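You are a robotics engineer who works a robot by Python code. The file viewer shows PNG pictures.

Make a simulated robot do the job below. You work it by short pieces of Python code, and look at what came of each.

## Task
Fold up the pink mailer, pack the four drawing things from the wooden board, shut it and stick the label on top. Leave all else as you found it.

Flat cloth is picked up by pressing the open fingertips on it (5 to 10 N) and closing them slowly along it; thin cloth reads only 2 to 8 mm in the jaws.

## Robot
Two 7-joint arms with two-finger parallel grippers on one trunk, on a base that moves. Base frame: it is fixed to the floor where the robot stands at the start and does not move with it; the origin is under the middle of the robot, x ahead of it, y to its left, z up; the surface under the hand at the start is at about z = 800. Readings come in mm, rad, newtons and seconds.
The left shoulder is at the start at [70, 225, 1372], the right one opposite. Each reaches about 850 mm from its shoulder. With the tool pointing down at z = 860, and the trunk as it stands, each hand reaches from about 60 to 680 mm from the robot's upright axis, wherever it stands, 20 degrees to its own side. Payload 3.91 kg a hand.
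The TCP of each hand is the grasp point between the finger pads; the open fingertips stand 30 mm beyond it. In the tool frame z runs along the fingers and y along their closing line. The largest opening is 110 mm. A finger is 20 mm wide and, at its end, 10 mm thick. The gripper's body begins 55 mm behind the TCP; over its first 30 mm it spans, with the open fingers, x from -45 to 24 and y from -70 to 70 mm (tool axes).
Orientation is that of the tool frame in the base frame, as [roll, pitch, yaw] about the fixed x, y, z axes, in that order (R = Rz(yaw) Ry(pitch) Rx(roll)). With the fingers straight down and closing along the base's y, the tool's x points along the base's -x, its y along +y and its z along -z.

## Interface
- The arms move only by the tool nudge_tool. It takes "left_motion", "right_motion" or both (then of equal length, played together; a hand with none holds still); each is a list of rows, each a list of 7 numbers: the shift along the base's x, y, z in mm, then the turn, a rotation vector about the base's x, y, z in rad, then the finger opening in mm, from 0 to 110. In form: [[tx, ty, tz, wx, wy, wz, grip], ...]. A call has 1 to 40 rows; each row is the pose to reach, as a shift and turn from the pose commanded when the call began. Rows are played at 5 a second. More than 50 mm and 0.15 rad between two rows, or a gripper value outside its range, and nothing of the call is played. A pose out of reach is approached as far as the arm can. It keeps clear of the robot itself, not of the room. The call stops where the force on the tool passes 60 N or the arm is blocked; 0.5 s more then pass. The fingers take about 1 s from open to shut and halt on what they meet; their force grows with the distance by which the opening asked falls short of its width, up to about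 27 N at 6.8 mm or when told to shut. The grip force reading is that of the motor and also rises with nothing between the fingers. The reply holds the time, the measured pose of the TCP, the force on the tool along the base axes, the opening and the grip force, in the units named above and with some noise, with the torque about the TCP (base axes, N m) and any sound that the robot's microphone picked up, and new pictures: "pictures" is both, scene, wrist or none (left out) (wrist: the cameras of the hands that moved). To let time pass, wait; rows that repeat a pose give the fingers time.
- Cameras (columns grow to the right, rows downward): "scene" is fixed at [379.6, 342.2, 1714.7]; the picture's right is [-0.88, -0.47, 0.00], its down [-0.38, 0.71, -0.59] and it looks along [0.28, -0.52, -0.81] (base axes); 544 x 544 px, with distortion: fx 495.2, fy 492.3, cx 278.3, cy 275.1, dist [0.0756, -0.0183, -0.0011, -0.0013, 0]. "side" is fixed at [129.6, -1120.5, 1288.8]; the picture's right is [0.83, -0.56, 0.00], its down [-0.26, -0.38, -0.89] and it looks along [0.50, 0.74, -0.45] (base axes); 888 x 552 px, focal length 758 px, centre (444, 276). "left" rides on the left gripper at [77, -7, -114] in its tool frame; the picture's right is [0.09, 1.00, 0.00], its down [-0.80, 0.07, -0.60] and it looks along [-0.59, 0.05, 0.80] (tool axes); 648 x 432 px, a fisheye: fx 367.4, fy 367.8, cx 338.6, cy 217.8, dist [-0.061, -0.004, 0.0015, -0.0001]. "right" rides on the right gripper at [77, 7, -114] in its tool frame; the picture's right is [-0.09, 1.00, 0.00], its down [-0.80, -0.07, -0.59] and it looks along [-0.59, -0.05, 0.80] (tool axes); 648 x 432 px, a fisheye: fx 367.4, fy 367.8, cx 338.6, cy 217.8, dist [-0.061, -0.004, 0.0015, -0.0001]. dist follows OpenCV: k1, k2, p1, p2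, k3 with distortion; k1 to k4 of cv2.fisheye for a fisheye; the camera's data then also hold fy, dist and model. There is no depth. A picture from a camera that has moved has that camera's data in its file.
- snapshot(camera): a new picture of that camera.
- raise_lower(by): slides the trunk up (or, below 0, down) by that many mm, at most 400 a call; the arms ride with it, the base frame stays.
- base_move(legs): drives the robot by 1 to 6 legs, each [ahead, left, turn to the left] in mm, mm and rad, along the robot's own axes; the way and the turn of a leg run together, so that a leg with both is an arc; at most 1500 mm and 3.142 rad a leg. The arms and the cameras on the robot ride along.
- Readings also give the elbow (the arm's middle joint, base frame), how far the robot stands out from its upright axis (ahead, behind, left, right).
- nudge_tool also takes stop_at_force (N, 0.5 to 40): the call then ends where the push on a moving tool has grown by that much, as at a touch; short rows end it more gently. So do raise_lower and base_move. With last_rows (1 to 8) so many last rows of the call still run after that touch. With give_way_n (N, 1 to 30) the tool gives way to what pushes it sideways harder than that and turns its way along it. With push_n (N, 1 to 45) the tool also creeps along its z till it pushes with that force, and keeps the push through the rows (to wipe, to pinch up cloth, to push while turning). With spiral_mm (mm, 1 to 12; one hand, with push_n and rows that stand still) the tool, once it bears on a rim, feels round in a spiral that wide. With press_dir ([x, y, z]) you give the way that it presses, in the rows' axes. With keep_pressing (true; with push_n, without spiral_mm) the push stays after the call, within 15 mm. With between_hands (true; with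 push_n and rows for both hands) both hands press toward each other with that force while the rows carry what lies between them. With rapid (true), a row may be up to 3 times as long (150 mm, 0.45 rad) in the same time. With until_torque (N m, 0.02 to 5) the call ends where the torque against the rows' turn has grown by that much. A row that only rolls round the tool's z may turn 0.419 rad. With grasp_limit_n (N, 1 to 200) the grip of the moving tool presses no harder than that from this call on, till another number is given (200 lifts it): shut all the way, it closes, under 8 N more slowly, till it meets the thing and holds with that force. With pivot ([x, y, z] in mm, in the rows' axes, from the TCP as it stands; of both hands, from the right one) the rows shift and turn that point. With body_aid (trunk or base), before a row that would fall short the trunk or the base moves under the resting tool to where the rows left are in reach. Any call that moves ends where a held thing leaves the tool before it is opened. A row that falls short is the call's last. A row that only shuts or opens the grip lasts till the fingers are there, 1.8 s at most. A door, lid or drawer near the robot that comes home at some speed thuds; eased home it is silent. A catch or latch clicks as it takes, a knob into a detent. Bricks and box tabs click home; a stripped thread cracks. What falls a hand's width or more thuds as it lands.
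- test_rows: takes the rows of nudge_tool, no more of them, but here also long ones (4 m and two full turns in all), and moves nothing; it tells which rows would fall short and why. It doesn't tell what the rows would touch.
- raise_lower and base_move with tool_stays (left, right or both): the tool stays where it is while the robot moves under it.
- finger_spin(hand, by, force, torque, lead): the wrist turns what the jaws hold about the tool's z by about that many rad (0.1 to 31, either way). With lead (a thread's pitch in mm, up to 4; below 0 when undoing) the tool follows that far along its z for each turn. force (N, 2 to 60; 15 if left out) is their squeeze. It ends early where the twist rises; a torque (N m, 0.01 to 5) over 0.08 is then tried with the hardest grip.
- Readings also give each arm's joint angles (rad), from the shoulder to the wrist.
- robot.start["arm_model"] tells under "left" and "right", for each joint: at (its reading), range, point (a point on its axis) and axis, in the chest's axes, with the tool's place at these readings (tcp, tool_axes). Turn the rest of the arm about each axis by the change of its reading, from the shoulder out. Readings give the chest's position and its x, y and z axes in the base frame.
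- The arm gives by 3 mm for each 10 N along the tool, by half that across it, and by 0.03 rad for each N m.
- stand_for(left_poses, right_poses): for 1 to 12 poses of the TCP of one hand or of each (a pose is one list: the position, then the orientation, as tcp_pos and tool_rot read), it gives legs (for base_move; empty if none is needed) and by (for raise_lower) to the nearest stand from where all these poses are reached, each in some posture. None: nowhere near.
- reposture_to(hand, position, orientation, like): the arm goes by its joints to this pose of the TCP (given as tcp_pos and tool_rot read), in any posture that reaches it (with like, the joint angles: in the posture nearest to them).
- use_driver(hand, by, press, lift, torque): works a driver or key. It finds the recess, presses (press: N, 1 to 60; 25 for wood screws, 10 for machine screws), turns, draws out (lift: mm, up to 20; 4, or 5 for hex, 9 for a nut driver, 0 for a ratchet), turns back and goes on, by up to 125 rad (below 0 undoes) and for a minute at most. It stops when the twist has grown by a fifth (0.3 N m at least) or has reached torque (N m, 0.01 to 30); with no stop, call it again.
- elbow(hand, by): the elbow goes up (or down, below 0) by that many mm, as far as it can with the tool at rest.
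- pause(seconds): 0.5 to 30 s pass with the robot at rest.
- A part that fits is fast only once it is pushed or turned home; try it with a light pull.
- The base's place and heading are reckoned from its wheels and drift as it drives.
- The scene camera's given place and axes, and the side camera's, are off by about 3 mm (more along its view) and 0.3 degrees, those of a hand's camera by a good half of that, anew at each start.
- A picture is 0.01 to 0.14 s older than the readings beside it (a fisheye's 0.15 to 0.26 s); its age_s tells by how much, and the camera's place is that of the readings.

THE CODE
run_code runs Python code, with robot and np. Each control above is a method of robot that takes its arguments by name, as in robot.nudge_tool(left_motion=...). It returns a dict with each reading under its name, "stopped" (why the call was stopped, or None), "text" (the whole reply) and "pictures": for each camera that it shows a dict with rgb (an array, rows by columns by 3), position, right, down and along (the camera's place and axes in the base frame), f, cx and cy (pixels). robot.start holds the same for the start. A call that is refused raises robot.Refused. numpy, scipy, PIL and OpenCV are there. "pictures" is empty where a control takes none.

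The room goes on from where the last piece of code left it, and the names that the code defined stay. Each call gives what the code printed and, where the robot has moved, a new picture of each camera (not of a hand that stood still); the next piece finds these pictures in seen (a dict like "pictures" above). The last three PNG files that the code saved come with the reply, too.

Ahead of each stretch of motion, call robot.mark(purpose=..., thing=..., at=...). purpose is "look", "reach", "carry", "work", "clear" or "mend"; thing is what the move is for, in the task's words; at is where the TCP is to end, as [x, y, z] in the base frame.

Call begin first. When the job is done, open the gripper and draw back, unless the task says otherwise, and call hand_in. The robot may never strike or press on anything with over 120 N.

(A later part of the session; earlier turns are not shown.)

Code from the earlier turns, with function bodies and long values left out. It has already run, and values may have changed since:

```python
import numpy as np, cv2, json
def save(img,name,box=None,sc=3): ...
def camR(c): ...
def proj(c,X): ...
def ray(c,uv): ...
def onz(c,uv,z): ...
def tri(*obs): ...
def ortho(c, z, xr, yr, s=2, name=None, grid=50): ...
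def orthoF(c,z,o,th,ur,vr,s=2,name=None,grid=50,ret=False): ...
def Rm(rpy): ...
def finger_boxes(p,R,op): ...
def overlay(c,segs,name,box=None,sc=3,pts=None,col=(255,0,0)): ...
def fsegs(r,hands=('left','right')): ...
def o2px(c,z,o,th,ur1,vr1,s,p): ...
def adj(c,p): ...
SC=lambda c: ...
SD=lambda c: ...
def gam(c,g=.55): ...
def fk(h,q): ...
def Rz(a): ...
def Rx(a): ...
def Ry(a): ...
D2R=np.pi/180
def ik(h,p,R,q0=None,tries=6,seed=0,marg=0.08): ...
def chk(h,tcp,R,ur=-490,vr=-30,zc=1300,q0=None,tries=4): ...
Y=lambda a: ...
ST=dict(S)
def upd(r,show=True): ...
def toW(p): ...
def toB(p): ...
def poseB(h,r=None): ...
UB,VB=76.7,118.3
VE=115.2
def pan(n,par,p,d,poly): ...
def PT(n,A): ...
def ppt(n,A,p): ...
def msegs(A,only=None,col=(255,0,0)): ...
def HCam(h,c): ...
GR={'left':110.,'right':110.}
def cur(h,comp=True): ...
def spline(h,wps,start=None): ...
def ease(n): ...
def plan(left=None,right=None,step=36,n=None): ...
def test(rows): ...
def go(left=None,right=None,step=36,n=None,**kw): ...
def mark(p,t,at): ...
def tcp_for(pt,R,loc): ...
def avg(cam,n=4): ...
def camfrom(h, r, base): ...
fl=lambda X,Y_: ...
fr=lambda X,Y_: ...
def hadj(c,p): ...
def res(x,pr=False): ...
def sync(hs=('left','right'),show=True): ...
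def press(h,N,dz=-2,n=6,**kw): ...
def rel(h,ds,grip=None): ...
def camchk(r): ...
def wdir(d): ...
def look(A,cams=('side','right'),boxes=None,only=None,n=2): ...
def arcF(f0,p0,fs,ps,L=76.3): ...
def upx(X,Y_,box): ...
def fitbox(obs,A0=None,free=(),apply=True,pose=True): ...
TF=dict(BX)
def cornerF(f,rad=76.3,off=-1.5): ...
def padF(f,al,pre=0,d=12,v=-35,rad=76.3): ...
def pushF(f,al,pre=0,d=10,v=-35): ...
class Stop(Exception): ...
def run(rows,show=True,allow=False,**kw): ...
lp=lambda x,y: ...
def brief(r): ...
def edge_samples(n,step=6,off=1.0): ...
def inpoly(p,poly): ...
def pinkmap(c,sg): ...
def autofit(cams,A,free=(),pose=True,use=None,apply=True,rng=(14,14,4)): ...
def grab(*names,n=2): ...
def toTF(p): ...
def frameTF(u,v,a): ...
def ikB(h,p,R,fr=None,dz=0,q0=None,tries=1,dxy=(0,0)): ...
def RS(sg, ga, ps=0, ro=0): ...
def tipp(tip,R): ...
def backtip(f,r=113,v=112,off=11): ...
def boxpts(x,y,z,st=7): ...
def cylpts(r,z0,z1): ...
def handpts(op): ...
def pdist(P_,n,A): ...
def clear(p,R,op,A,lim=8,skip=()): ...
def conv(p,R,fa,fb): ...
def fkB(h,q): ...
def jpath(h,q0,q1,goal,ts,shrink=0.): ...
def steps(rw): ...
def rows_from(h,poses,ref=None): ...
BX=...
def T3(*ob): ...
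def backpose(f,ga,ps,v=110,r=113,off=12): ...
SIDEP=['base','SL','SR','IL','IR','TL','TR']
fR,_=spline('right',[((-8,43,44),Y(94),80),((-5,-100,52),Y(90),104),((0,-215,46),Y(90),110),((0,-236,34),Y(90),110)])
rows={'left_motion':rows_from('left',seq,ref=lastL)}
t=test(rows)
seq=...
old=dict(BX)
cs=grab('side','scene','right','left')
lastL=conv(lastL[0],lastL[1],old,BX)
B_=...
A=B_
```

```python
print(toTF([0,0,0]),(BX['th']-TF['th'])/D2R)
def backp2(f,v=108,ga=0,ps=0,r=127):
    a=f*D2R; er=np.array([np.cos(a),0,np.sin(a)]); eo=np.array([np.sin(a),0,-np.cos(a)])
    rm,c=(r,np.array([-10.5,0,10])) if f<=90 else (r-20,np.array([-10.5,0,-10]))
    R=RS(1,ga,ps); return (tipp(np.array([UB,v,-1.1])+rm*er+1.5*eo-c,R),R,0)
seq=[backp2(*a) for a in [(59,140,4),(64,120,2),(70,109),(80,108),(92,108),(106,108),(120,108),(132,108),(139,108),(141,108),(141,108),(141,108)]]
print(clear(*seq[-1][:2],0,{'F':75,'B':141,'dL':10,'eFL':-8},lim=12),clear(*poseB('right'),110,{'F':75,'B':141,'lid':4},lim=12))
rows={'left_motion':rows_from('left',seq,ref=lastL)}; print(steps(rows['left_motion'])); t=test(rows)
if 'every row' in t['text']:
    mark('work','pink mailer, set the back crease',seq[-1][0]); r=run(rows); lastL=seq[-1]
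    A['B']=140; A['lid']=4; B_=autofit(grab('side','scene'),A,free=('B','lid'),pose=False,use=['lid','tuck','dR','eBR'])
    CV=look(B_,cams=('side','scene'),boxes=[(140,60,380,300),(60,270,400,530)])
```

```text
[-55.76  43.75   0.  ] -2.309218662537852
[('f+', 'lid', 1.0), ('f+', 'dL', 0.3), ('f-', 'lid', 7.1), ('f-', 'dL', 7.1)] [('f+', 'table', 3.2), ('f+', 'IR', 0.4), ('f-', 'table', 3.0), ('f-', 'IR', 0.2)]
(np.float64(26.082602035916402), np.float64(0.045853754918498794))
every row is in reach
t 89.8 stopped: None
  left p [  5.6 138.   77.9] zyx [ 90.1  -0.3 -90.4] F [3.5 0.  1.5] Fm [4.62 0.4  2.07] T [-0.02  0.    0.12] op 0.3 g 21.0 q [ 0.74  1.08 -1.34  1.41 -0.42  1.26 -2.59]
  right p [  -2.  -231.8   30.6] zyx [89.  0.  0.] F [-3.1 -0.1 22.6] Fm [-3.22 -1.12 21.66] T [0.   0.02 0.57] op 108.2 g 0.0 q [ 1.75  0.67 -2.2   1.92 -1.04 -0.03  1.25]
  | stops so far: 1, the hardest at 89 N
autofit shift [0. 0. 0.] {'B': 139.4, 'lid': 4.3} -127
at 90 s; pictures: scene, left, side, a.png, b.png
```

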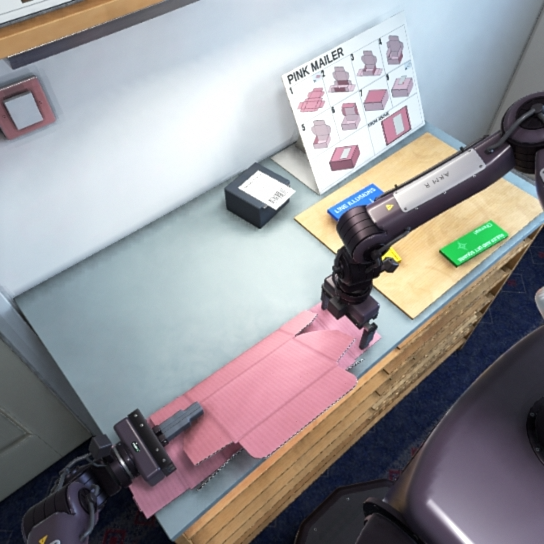

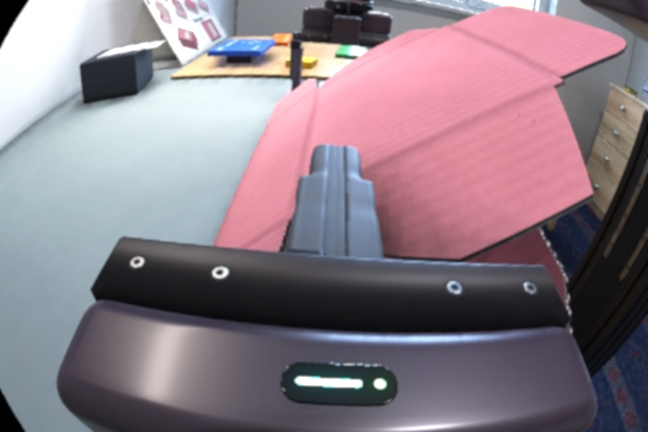

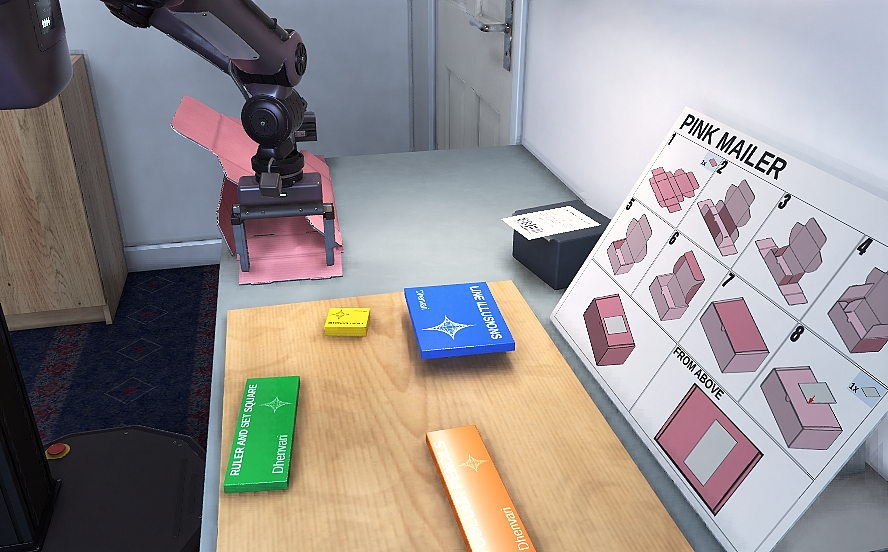

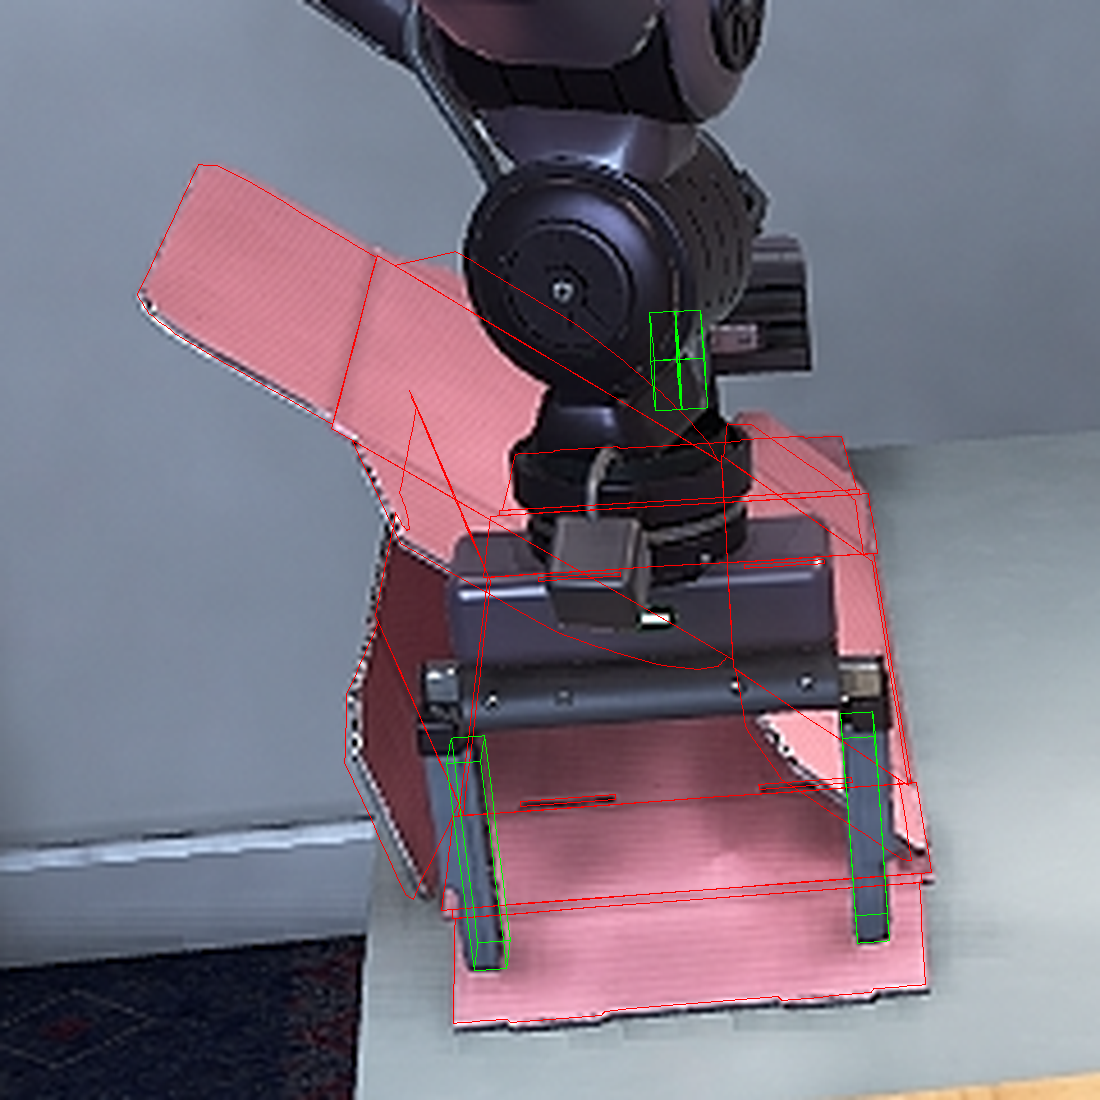

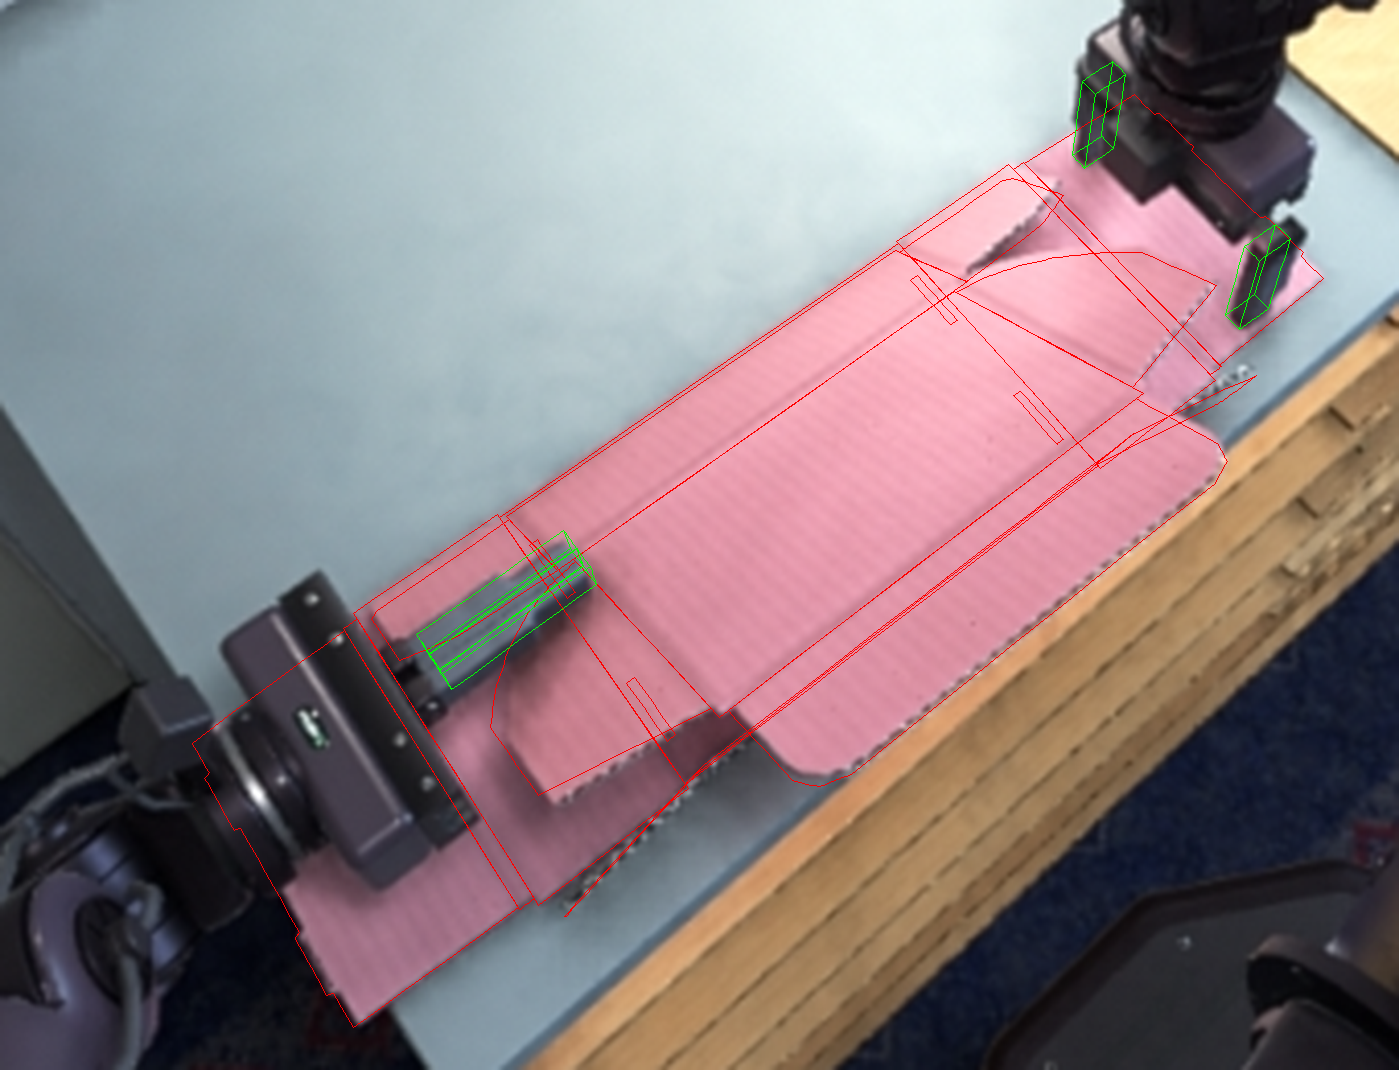

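```python
for s in (4,6,10):
    r=upd(robot.pause(seconds=s),False); print(r['time'],(np.array(r['left_mean force'])@Rz(BX['th'])).round(2))
CV=look(B_,cams=('scene',),boxes=[(60,270,400,530)])
```

```text
93.8 [ 3.11 -0.32  0.91]
99.8 [ 2.67 -0.15  1.06]
109.8 [ 2.12 -0.29  1.31]
at 110 s; pictures: scene, left, side, a.png
```

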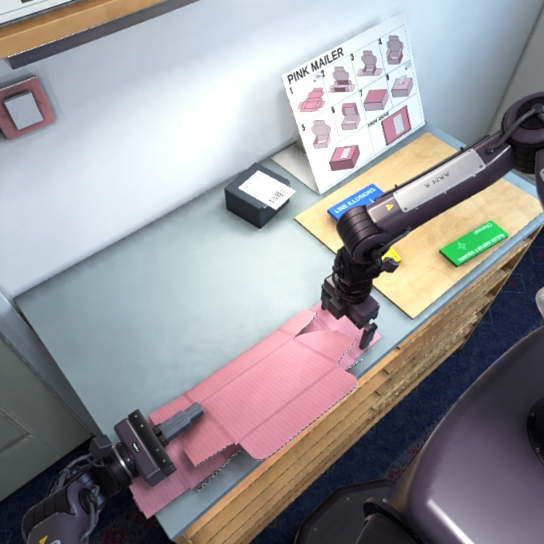

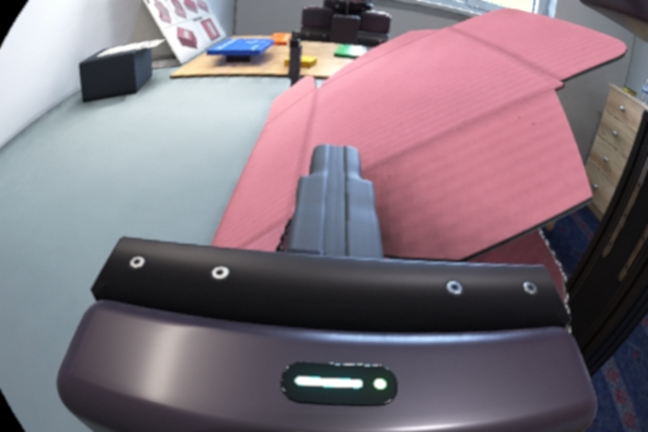

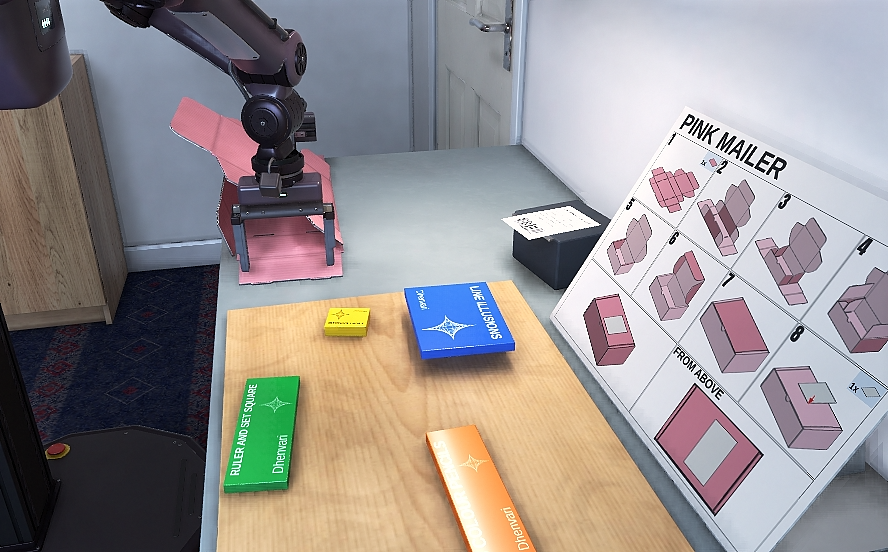

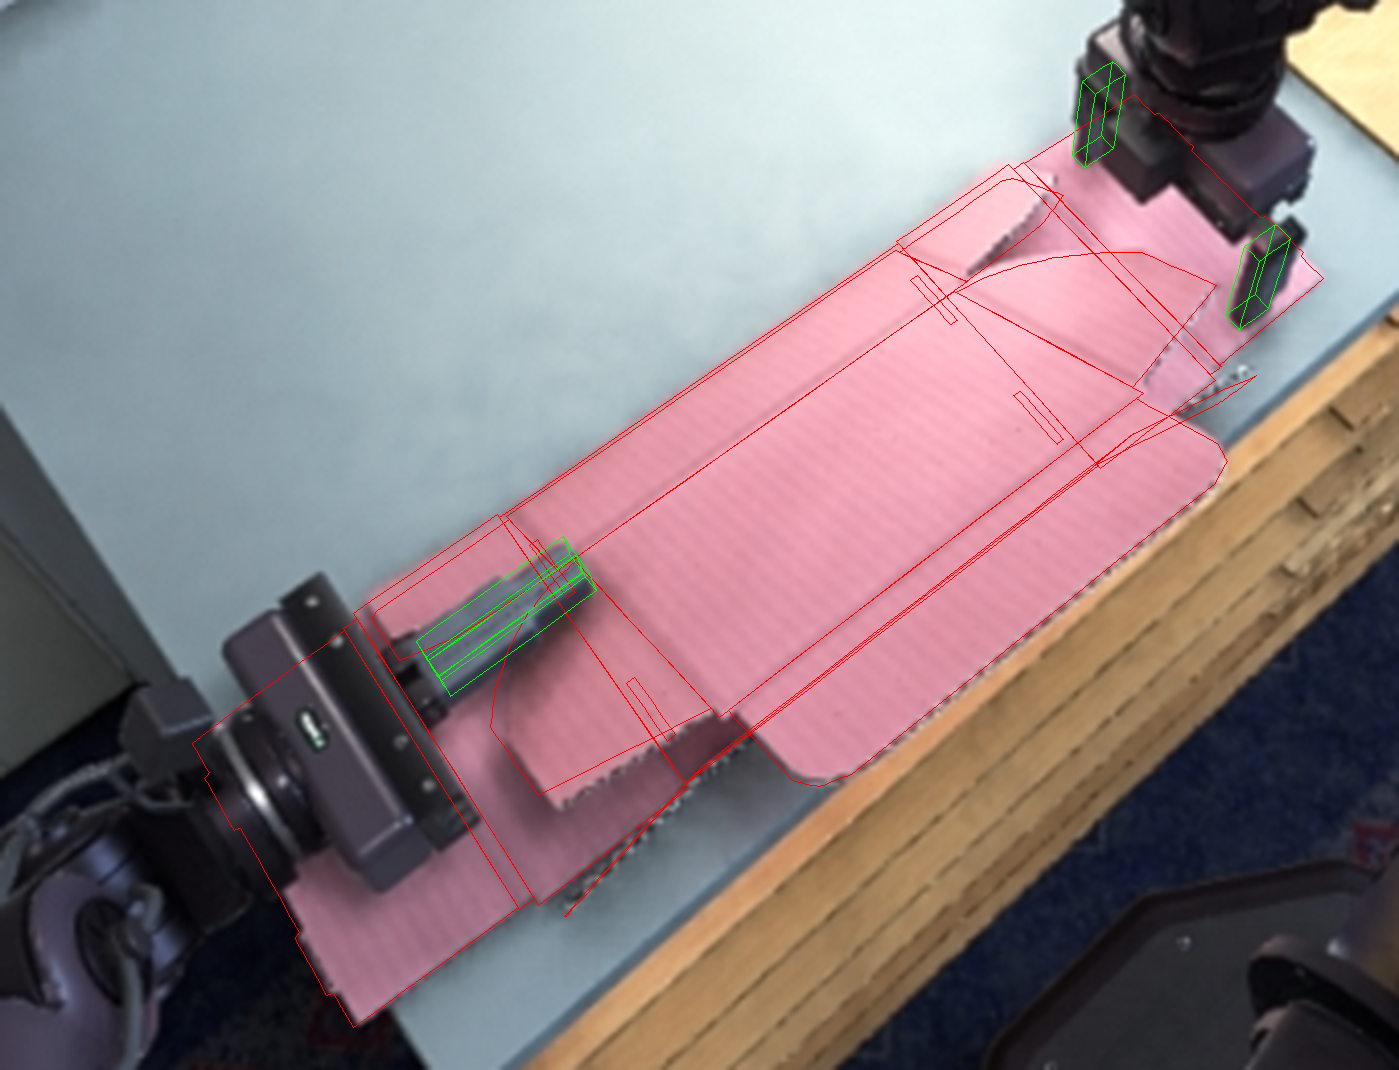

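```python
def earpose(sg,e,eps,op,x=47,ga=15,w=25,gap=0,back=0):
    # sg side, e end (+1 back, -1 front); the working finger is the one on the box's middle side
    a=eps*D2R; H=np.array([e*UB,sg*VE,0]); d=np.array([-e*np.sin(a),sg*np.cos(a),0]); n=np.array([e*np.cos(a),sg*np.sin(a),0])
    P_=H+x*d+(1.5+gap)*n; R=RS(sg,ga)
    lat=op/2+.5+(10 if eps<=90 else 0)      # which corner of that finger touches
    tip=P_+[e*lat,sg*(back+10*np.sin(ga*D2R)),w]
    return (tipp(tip,R),R,op)
def earseq(sg,e):
    s=[earpose(sg,e,*a) for a in [(2,0,50),(14,0,50),(30,0,50),(47,0,50),(63,4,51),(76,26,52),(84,48,53),(88,60,54)]]
    s+=[earpose(sg,e,*a) for a in [(97,60,44),(112,56,44),(128,48,44),(144,36,44),(158,24,44),(168,14,44)]]
    R=RS(sg,15); fin=tipp((e*(UB-1.5),sg*(VE-42),25),R)
    return s+[(fin,R,6),(fin,R,0)]
es=earseq(1,1)
for s,ep in zip(es,[2,14,30,47,63,76,84,88,97,112,128,144,158,168,175,178]): print(ep,s[0].round(),s[2],clear(s[0],s[1],s[2],{'F':75,'B':88,'lid':4,'eBL':ep,'dL':6,'eFL':-8},lim=5))
pre=earpose(1,1,0,0,50,gap=20)
seq=[backp2(*a) for a in [(136,108),(124,109),(109,110),(93,112),(80,118),(72,130)]]
f,_=spline('left',[((seq[-1][0]+pre[0])/2+[8,6,0],RS(1,9),0),pre],start=seq[-1][:2]); seq+=[f(t) for t in (.2,.45,.7,.9,1)]
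for s in seq[5:]: print(s[0].round(),clear(s[0],s[1],0,{'F':75,'B':77,'lid':3,'dL':6,'eBL':-8},lim=8))
rows={'left_motion':rows_from('left',seq+es,ref=lastL)}; print(steps(rows['left_motion'])); t=test(rows)
```

```text
2 [ 87. 197.  33.] 0 [('f+', 'eBL', -1.3)]
14 [ 77. 196.  33.] 0 [('f+', 'eBL', -1.2)]
30 [ 63. 191.  33.] 0 [('f+', 'eBL', -1.1)]
47 [ 52. 182.  33.] 0 [('f+', 'eBL', -0.8)]
63 [ 44. 171.  33.] 4 [('f+', 'eBL', -0.6)]
76 [ 50. 161.  33.] 26 [('f+', 'eBL', -0.3)]
84 [ 59. 154.  33.] 48 [('f+', 'eBL', -0.1)]
88 [ 63. 150.  33.] 60 [('f+', 'eBL', -0.0)]
97 [ 63. 143.  33.] 60 [('f+', 'eBL', 0.1)]
112 [ 64. 132.  33.] 56 [('f+', 'eBL', 0.5)]
128 [ 66. 121.  33.] 48 [('f+', 'eBL', 0.8)]
144 [ 68. 112.  33.] 36 [('f+', 'eBL', 1.0)]
158 [ 71. 107.  33.] 24 [('f+', 'eBL', 1.2), ('f-', 'B', 4.0), ('f-', 'eBL', 4.2), ('cam', 'dL', 4.6)]
168 [ 74. 104.  33.] 14 [('f+', 'eBL', 1.2), ('f-', 'B', 1.2), ('f-', 'eBL', 1.5), ('cam', 'dL', 1.9)]
175 [ 75. 102.  33.] 6 [('f+', 'B', 4.1), ('f+', 'eBL', 0.6), ('f-', 'B', -1.1), ('f-', 'eBL', -0.8), ('cam', 'dL', 1.3)]
178 [ 75. 102.  33.] 0 [('f+', 'B', 1.1), ('f+', 'eBL', -0.3), ('f-', 'B', -0.6), ('f-', 'eBL', -1.3), ('cam', 'dL', 1.3)]
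[128. 160. 109.] []
[128. 171.  95.] []
[127. 182.  76.] []
[123. 190.  57.] [('f+', 'eBL', 7.2)]
[114. 195.  41.] [('f+', 'eBL', -0.5)]
[109. 197.  33.] [('f+', 'eBL', 0.1), ('body', 'table', 7.9)]
(np.float64(29.85304019313028), np.float64(0.07582261180510742))
every row is in reach
at 110 s; pictures: scene, side
```

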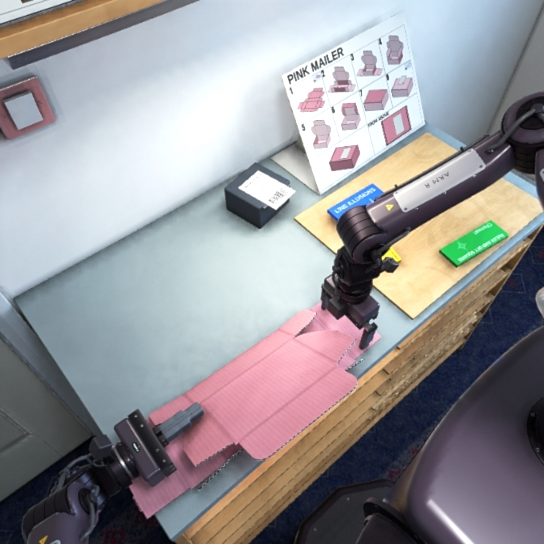

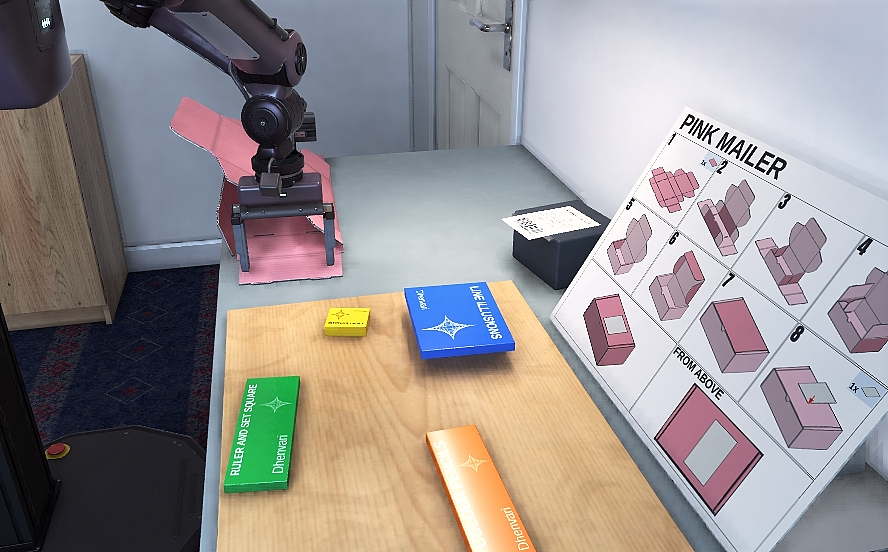

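```python
import inspect
print(A); print(BX); print(TF); print(GR)
cams=look(A)
```

```text
{'F': 75, 'eFL': -10, 'eFR': -10, 'B': 140, 'lid': 4}
{'c': array([596.25,  28.97]), 'th': np.float64(-0.4142755960839591), 'z': np.float64(802.0312919864194)}
{'c': array([632.17, -32.12]), 'th': np.float64(-0.3739721272741737), 'z': np.float64(802.0312919864194)}
{'left': 0.0, 'right': 110.0}
at 110 s; pictures: a.png, b.png
```

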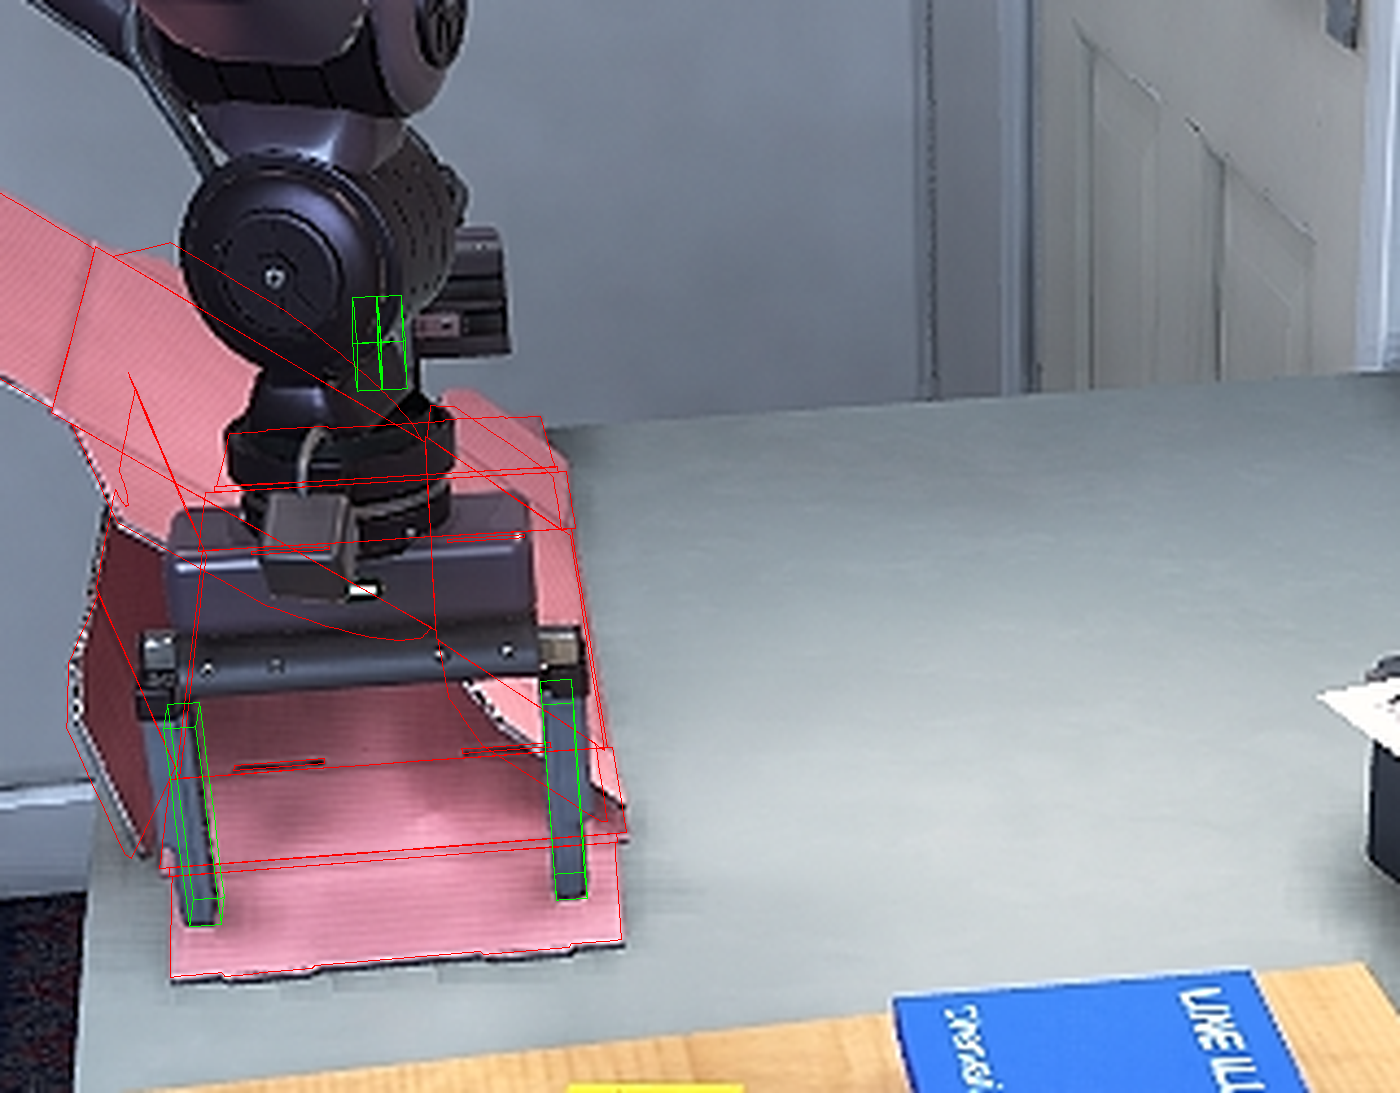

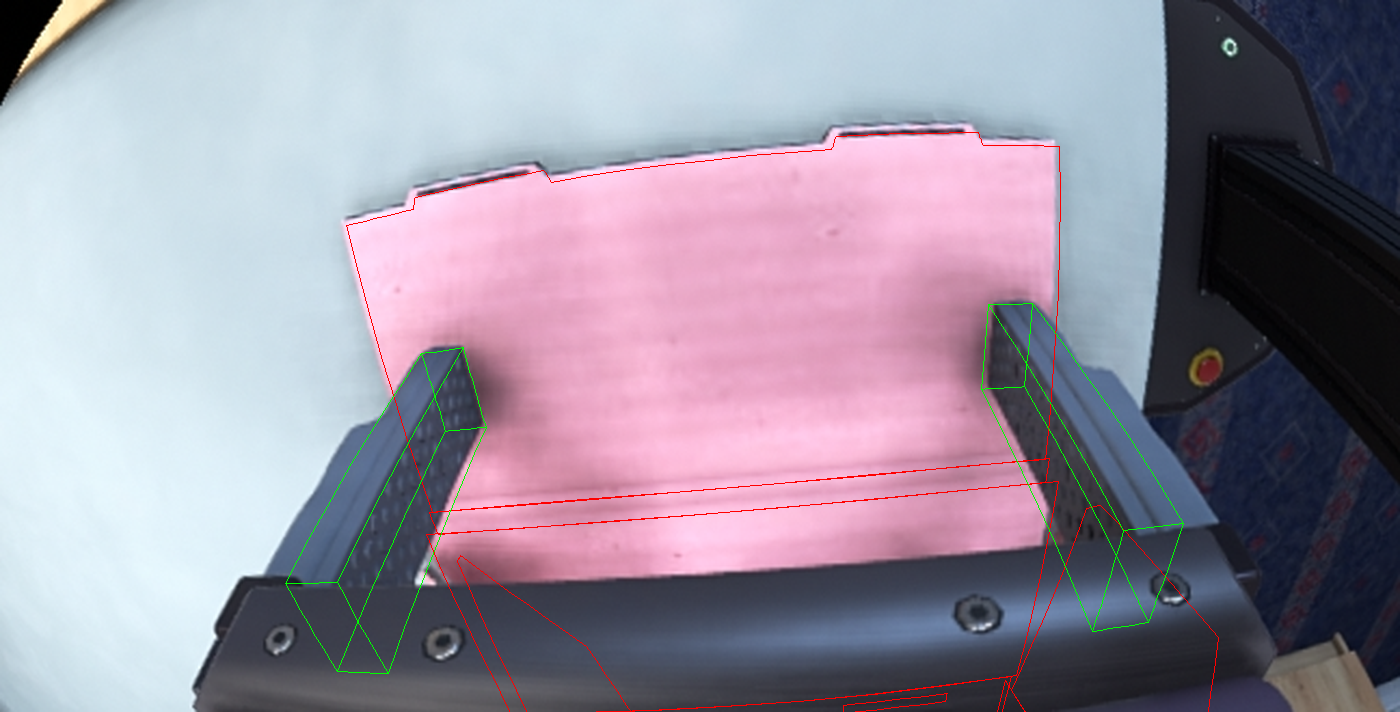

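```python
cams=look(A,cams=('scene','left'))
for p,R,g in seq: print(np.round(p,1), np.round(R[:,2],2), g)
print()
for p,R,g in es: print(np.round(p,1), np.round(R[:,2],2), g)
print(lastL)
print(ST.keys())
```

```text
[ 11.3 138.   84.3] [ 0. -1. -0.] 0
[ 28.6 139.   98.4] [ 0. -1. -0.] 0
[ 53.8 140.  110.6] [ 0. -1. -0.] 0
[ 83.1 142.  115.8] [ 0. -1. -0.] 0
[110.7 148.  113.7] [ 0. -1. -0.] 0
[127.9 160.  109.2] [ 0. -1. -0.] 0
[127.6 170.9  94.8] [ 0.   -1.   -0.06] 0.0
[126.7 182.   76.2] [ 0.   -0.99 -0.14] 0.0
[122.5 190.   56.9] [ 0.   -0.98 -0.2 ] 0.0
[113.9 195.   40.9] [ 0.   -0.97 -0.24] 0.0
[108.7 196.8  32.8] [ 0.   -0.97 -0.26] 0.0

[ 87.  196.8  32.8] [ 0.   -0.97 -0.26] 0
[ 76.6 195.6  32.8] [ 0.   -0.97 -0.26] 0
[ 63.5 190.8  32.8] [ 0.   -0.97 -0.26] 0
[ 51.7 182.   32.8] [ 0.   -0.97 -0.26] 0
[ 44.4 171.3  32.8] [ 0.   -0.97 -0.26] 4
[ 50.1 160.8  32.8] [ 0.   -0.97 -0.26] 26
[ 58.6 153.8  32.8] [ 0.   -0.97 -0.26] 48
[ 63.3 150.1  32.8] [ 0.   -0.97 -0.26] 60
[ 63.3 142.9  32.8] [ 0.   -0.97 -0.26] 60
[ 63.8 131.7  32.8] [ 0.   -0.97 -0.26] 56
[ 65.6 120.9  32.8] [ 0.   -0.97 -0.26] 48
[ 68.1 112.1  32.8] [ 0.   -0.97 -0.26] 36
[ 71.3 106.5  32.8] [ 0.   -0.97 -0.26] 24
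[ 73.6 104.   32.8] [ 0.   -0.97 -0.26] 14
[ 75.2 102.2  32.8] [ 0.   -0.97 -0.26] 6
[ 75.2 102.2  32.8] [ 0.   -0.97 -0.26] 0
(array([  4.99, 138.  ,  77.4 ]), array([[-0., -1.,  0.],
       [-0.,  0., -1.],
       [ 1., -0., -0.]]), 0)
dict_keys(['stopped', 'text', 'time', 'left_tcp_pos', 'left_tool_rot', 'left_contact_force', 'left_ft_torque', 'left_opening', 'left_grasp_force', 'left_joint angles', 'left_elbow', 'right_tcp_pos', 'right_tool_rot', 'right_contact_force', 'right_ft_torque', 'right_opening', 'right_grasp_force', 'right_joint angles', 'right_elbow', 'trunk travel left (down, up)', 'robot x, y, heading', 'stands out', 'chest position', 'chest axes', 'pictures', 'arm_model', "left joints allow a turn about the tool's z of", "right joints allow a turn about the tool's z of", 'left_mean force', 'left_still pressing with', 'right_mean force', 'stopped in row 5 (right hand)', 'stopped in row 7 (right hand)', 'stops so far', 'stopped in row 3 (left hand)', 'right_still pressing with'])
at 110 s; pictures: a.png, b.png
```

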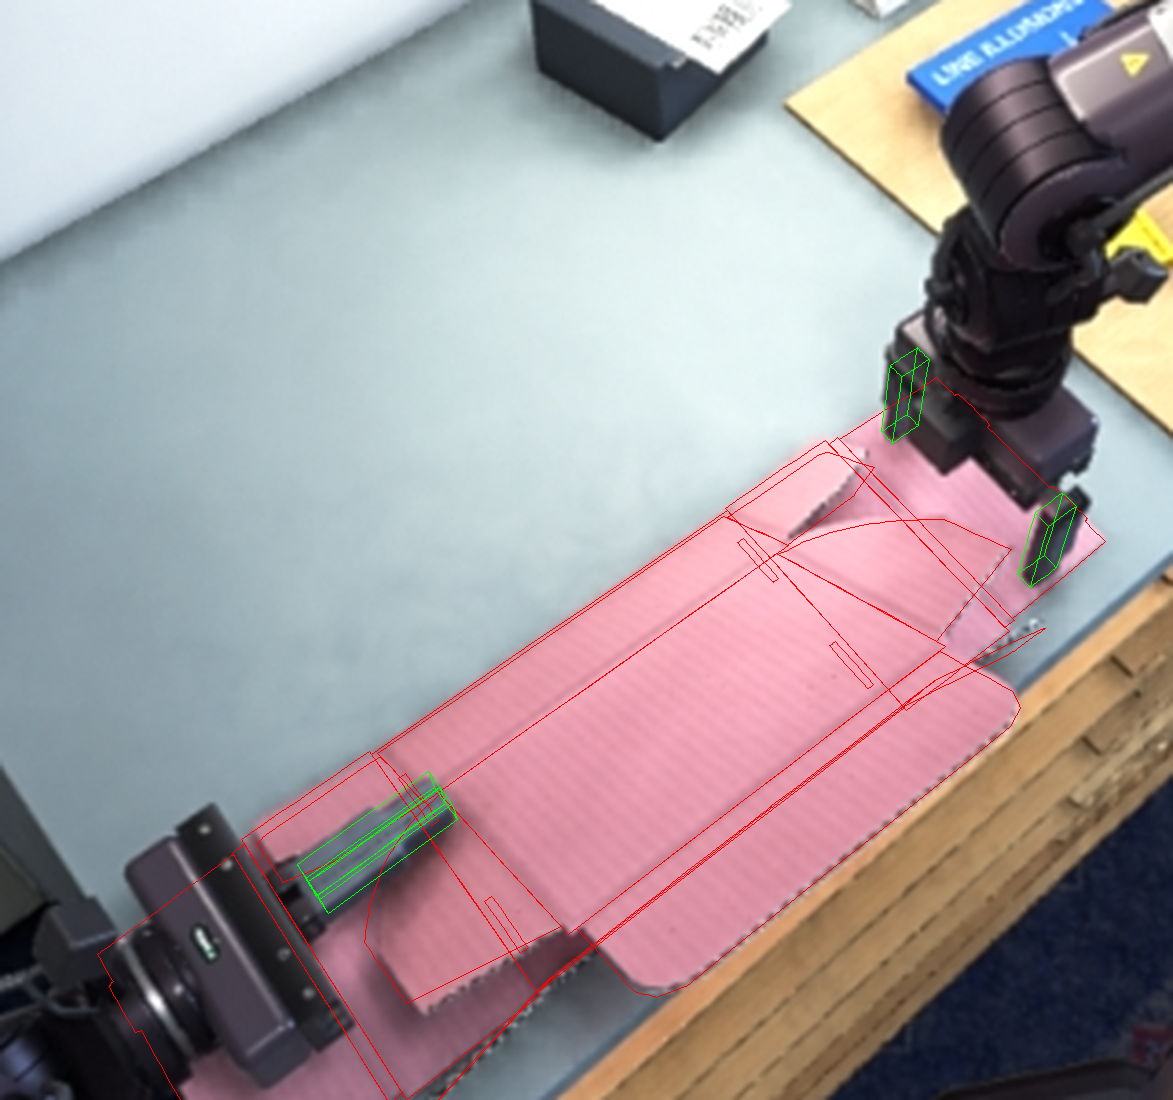

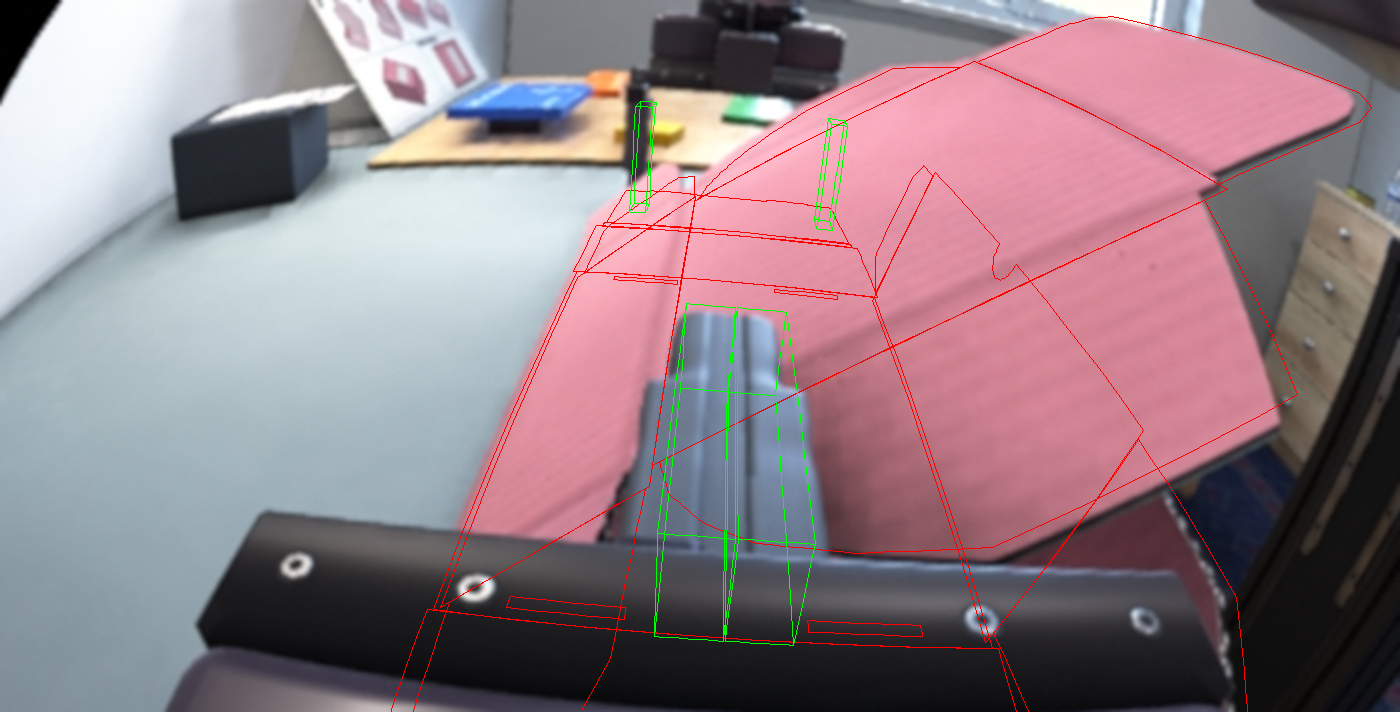

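```python
GA=12; WT=35
Re=RS(1,GA)
pre=(tipp((126,VE+46,WT),Re),Re,0)
R0s=RS(1,0)
wps=[(np.array(p),R0s,0) for p in [(11.3,138,84.3),(28.6,139,98.4),(53.8,140,110.6),(83.1,142,115.8),(110.7,148,113.7),(131,160,105)]]
wps+=[(np.array((138,176,78.)),RS(1,6),0),pre]
At=dict(A); At.update(B=76,lid=3,eBL=-8,eBR=-8,dL=5)
for p,R,g in wps[4:]: print(p.round(0),clear(p,R,g,At,lim=10))
poses=wps[:6]+[(np.array((137,170,90.)),RS(1,4),0),(np.array((136,181,67.)),RS(1,8),0),(np.array((130,188,49.)),RS(1,11),0),pre,pre]
rows={'left_motion':rows_from('left',poses,ref=lastL)}
print(steps(rows['left_motion'])); t=test(rows)
if 'every row' in t['text']:
    mark('work','pink mailer: back wall',pre[0])
    r=run(rows); lastL=pre
    A.update(B=80,lid=3,eBL=-8,eBR=-8,dL=5)
    cams=look(A,cams=('side','scene','left'))
```

```text
[111. 148. 114.] [('f+', 'dL', -1.5), ('f-', 'dL', 5.6)]
[131 160 105] []
[138. 176.  78.] []
[126. 191.  41.] [('f+', 'eBL', 9.8)]
(np.float64(29.82498952221106), np.float64(0.06981317007977317))
every row is in reach
t 112.2 stopped: None
  left p [125.4 193.2  40.3] zyx [ 90.   -0.  -78.7] F [-1.9 -0.9 -0.3]  T [ 0.02 -0.01 -0.02] op 0.3 g 21.0 q [ 1.11  0.7  -1.79  0.69 -0.32  1.5  -2.49]
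  right p [  -1.9 -231.7   30.6] zyx [89.  0.  0.] F [-3.3 -0.9 20.2]  T [-0.01  0.04  0.54] op 108.4 g 0.0 q [ 1.75  0.67 -2.2   1.92 -1.04 -0.03  1.25]
  | stops so far: 1, the hardest at 89 N
at 112 s; pictures: scene, left, side, a.png, b.png, c.png
```

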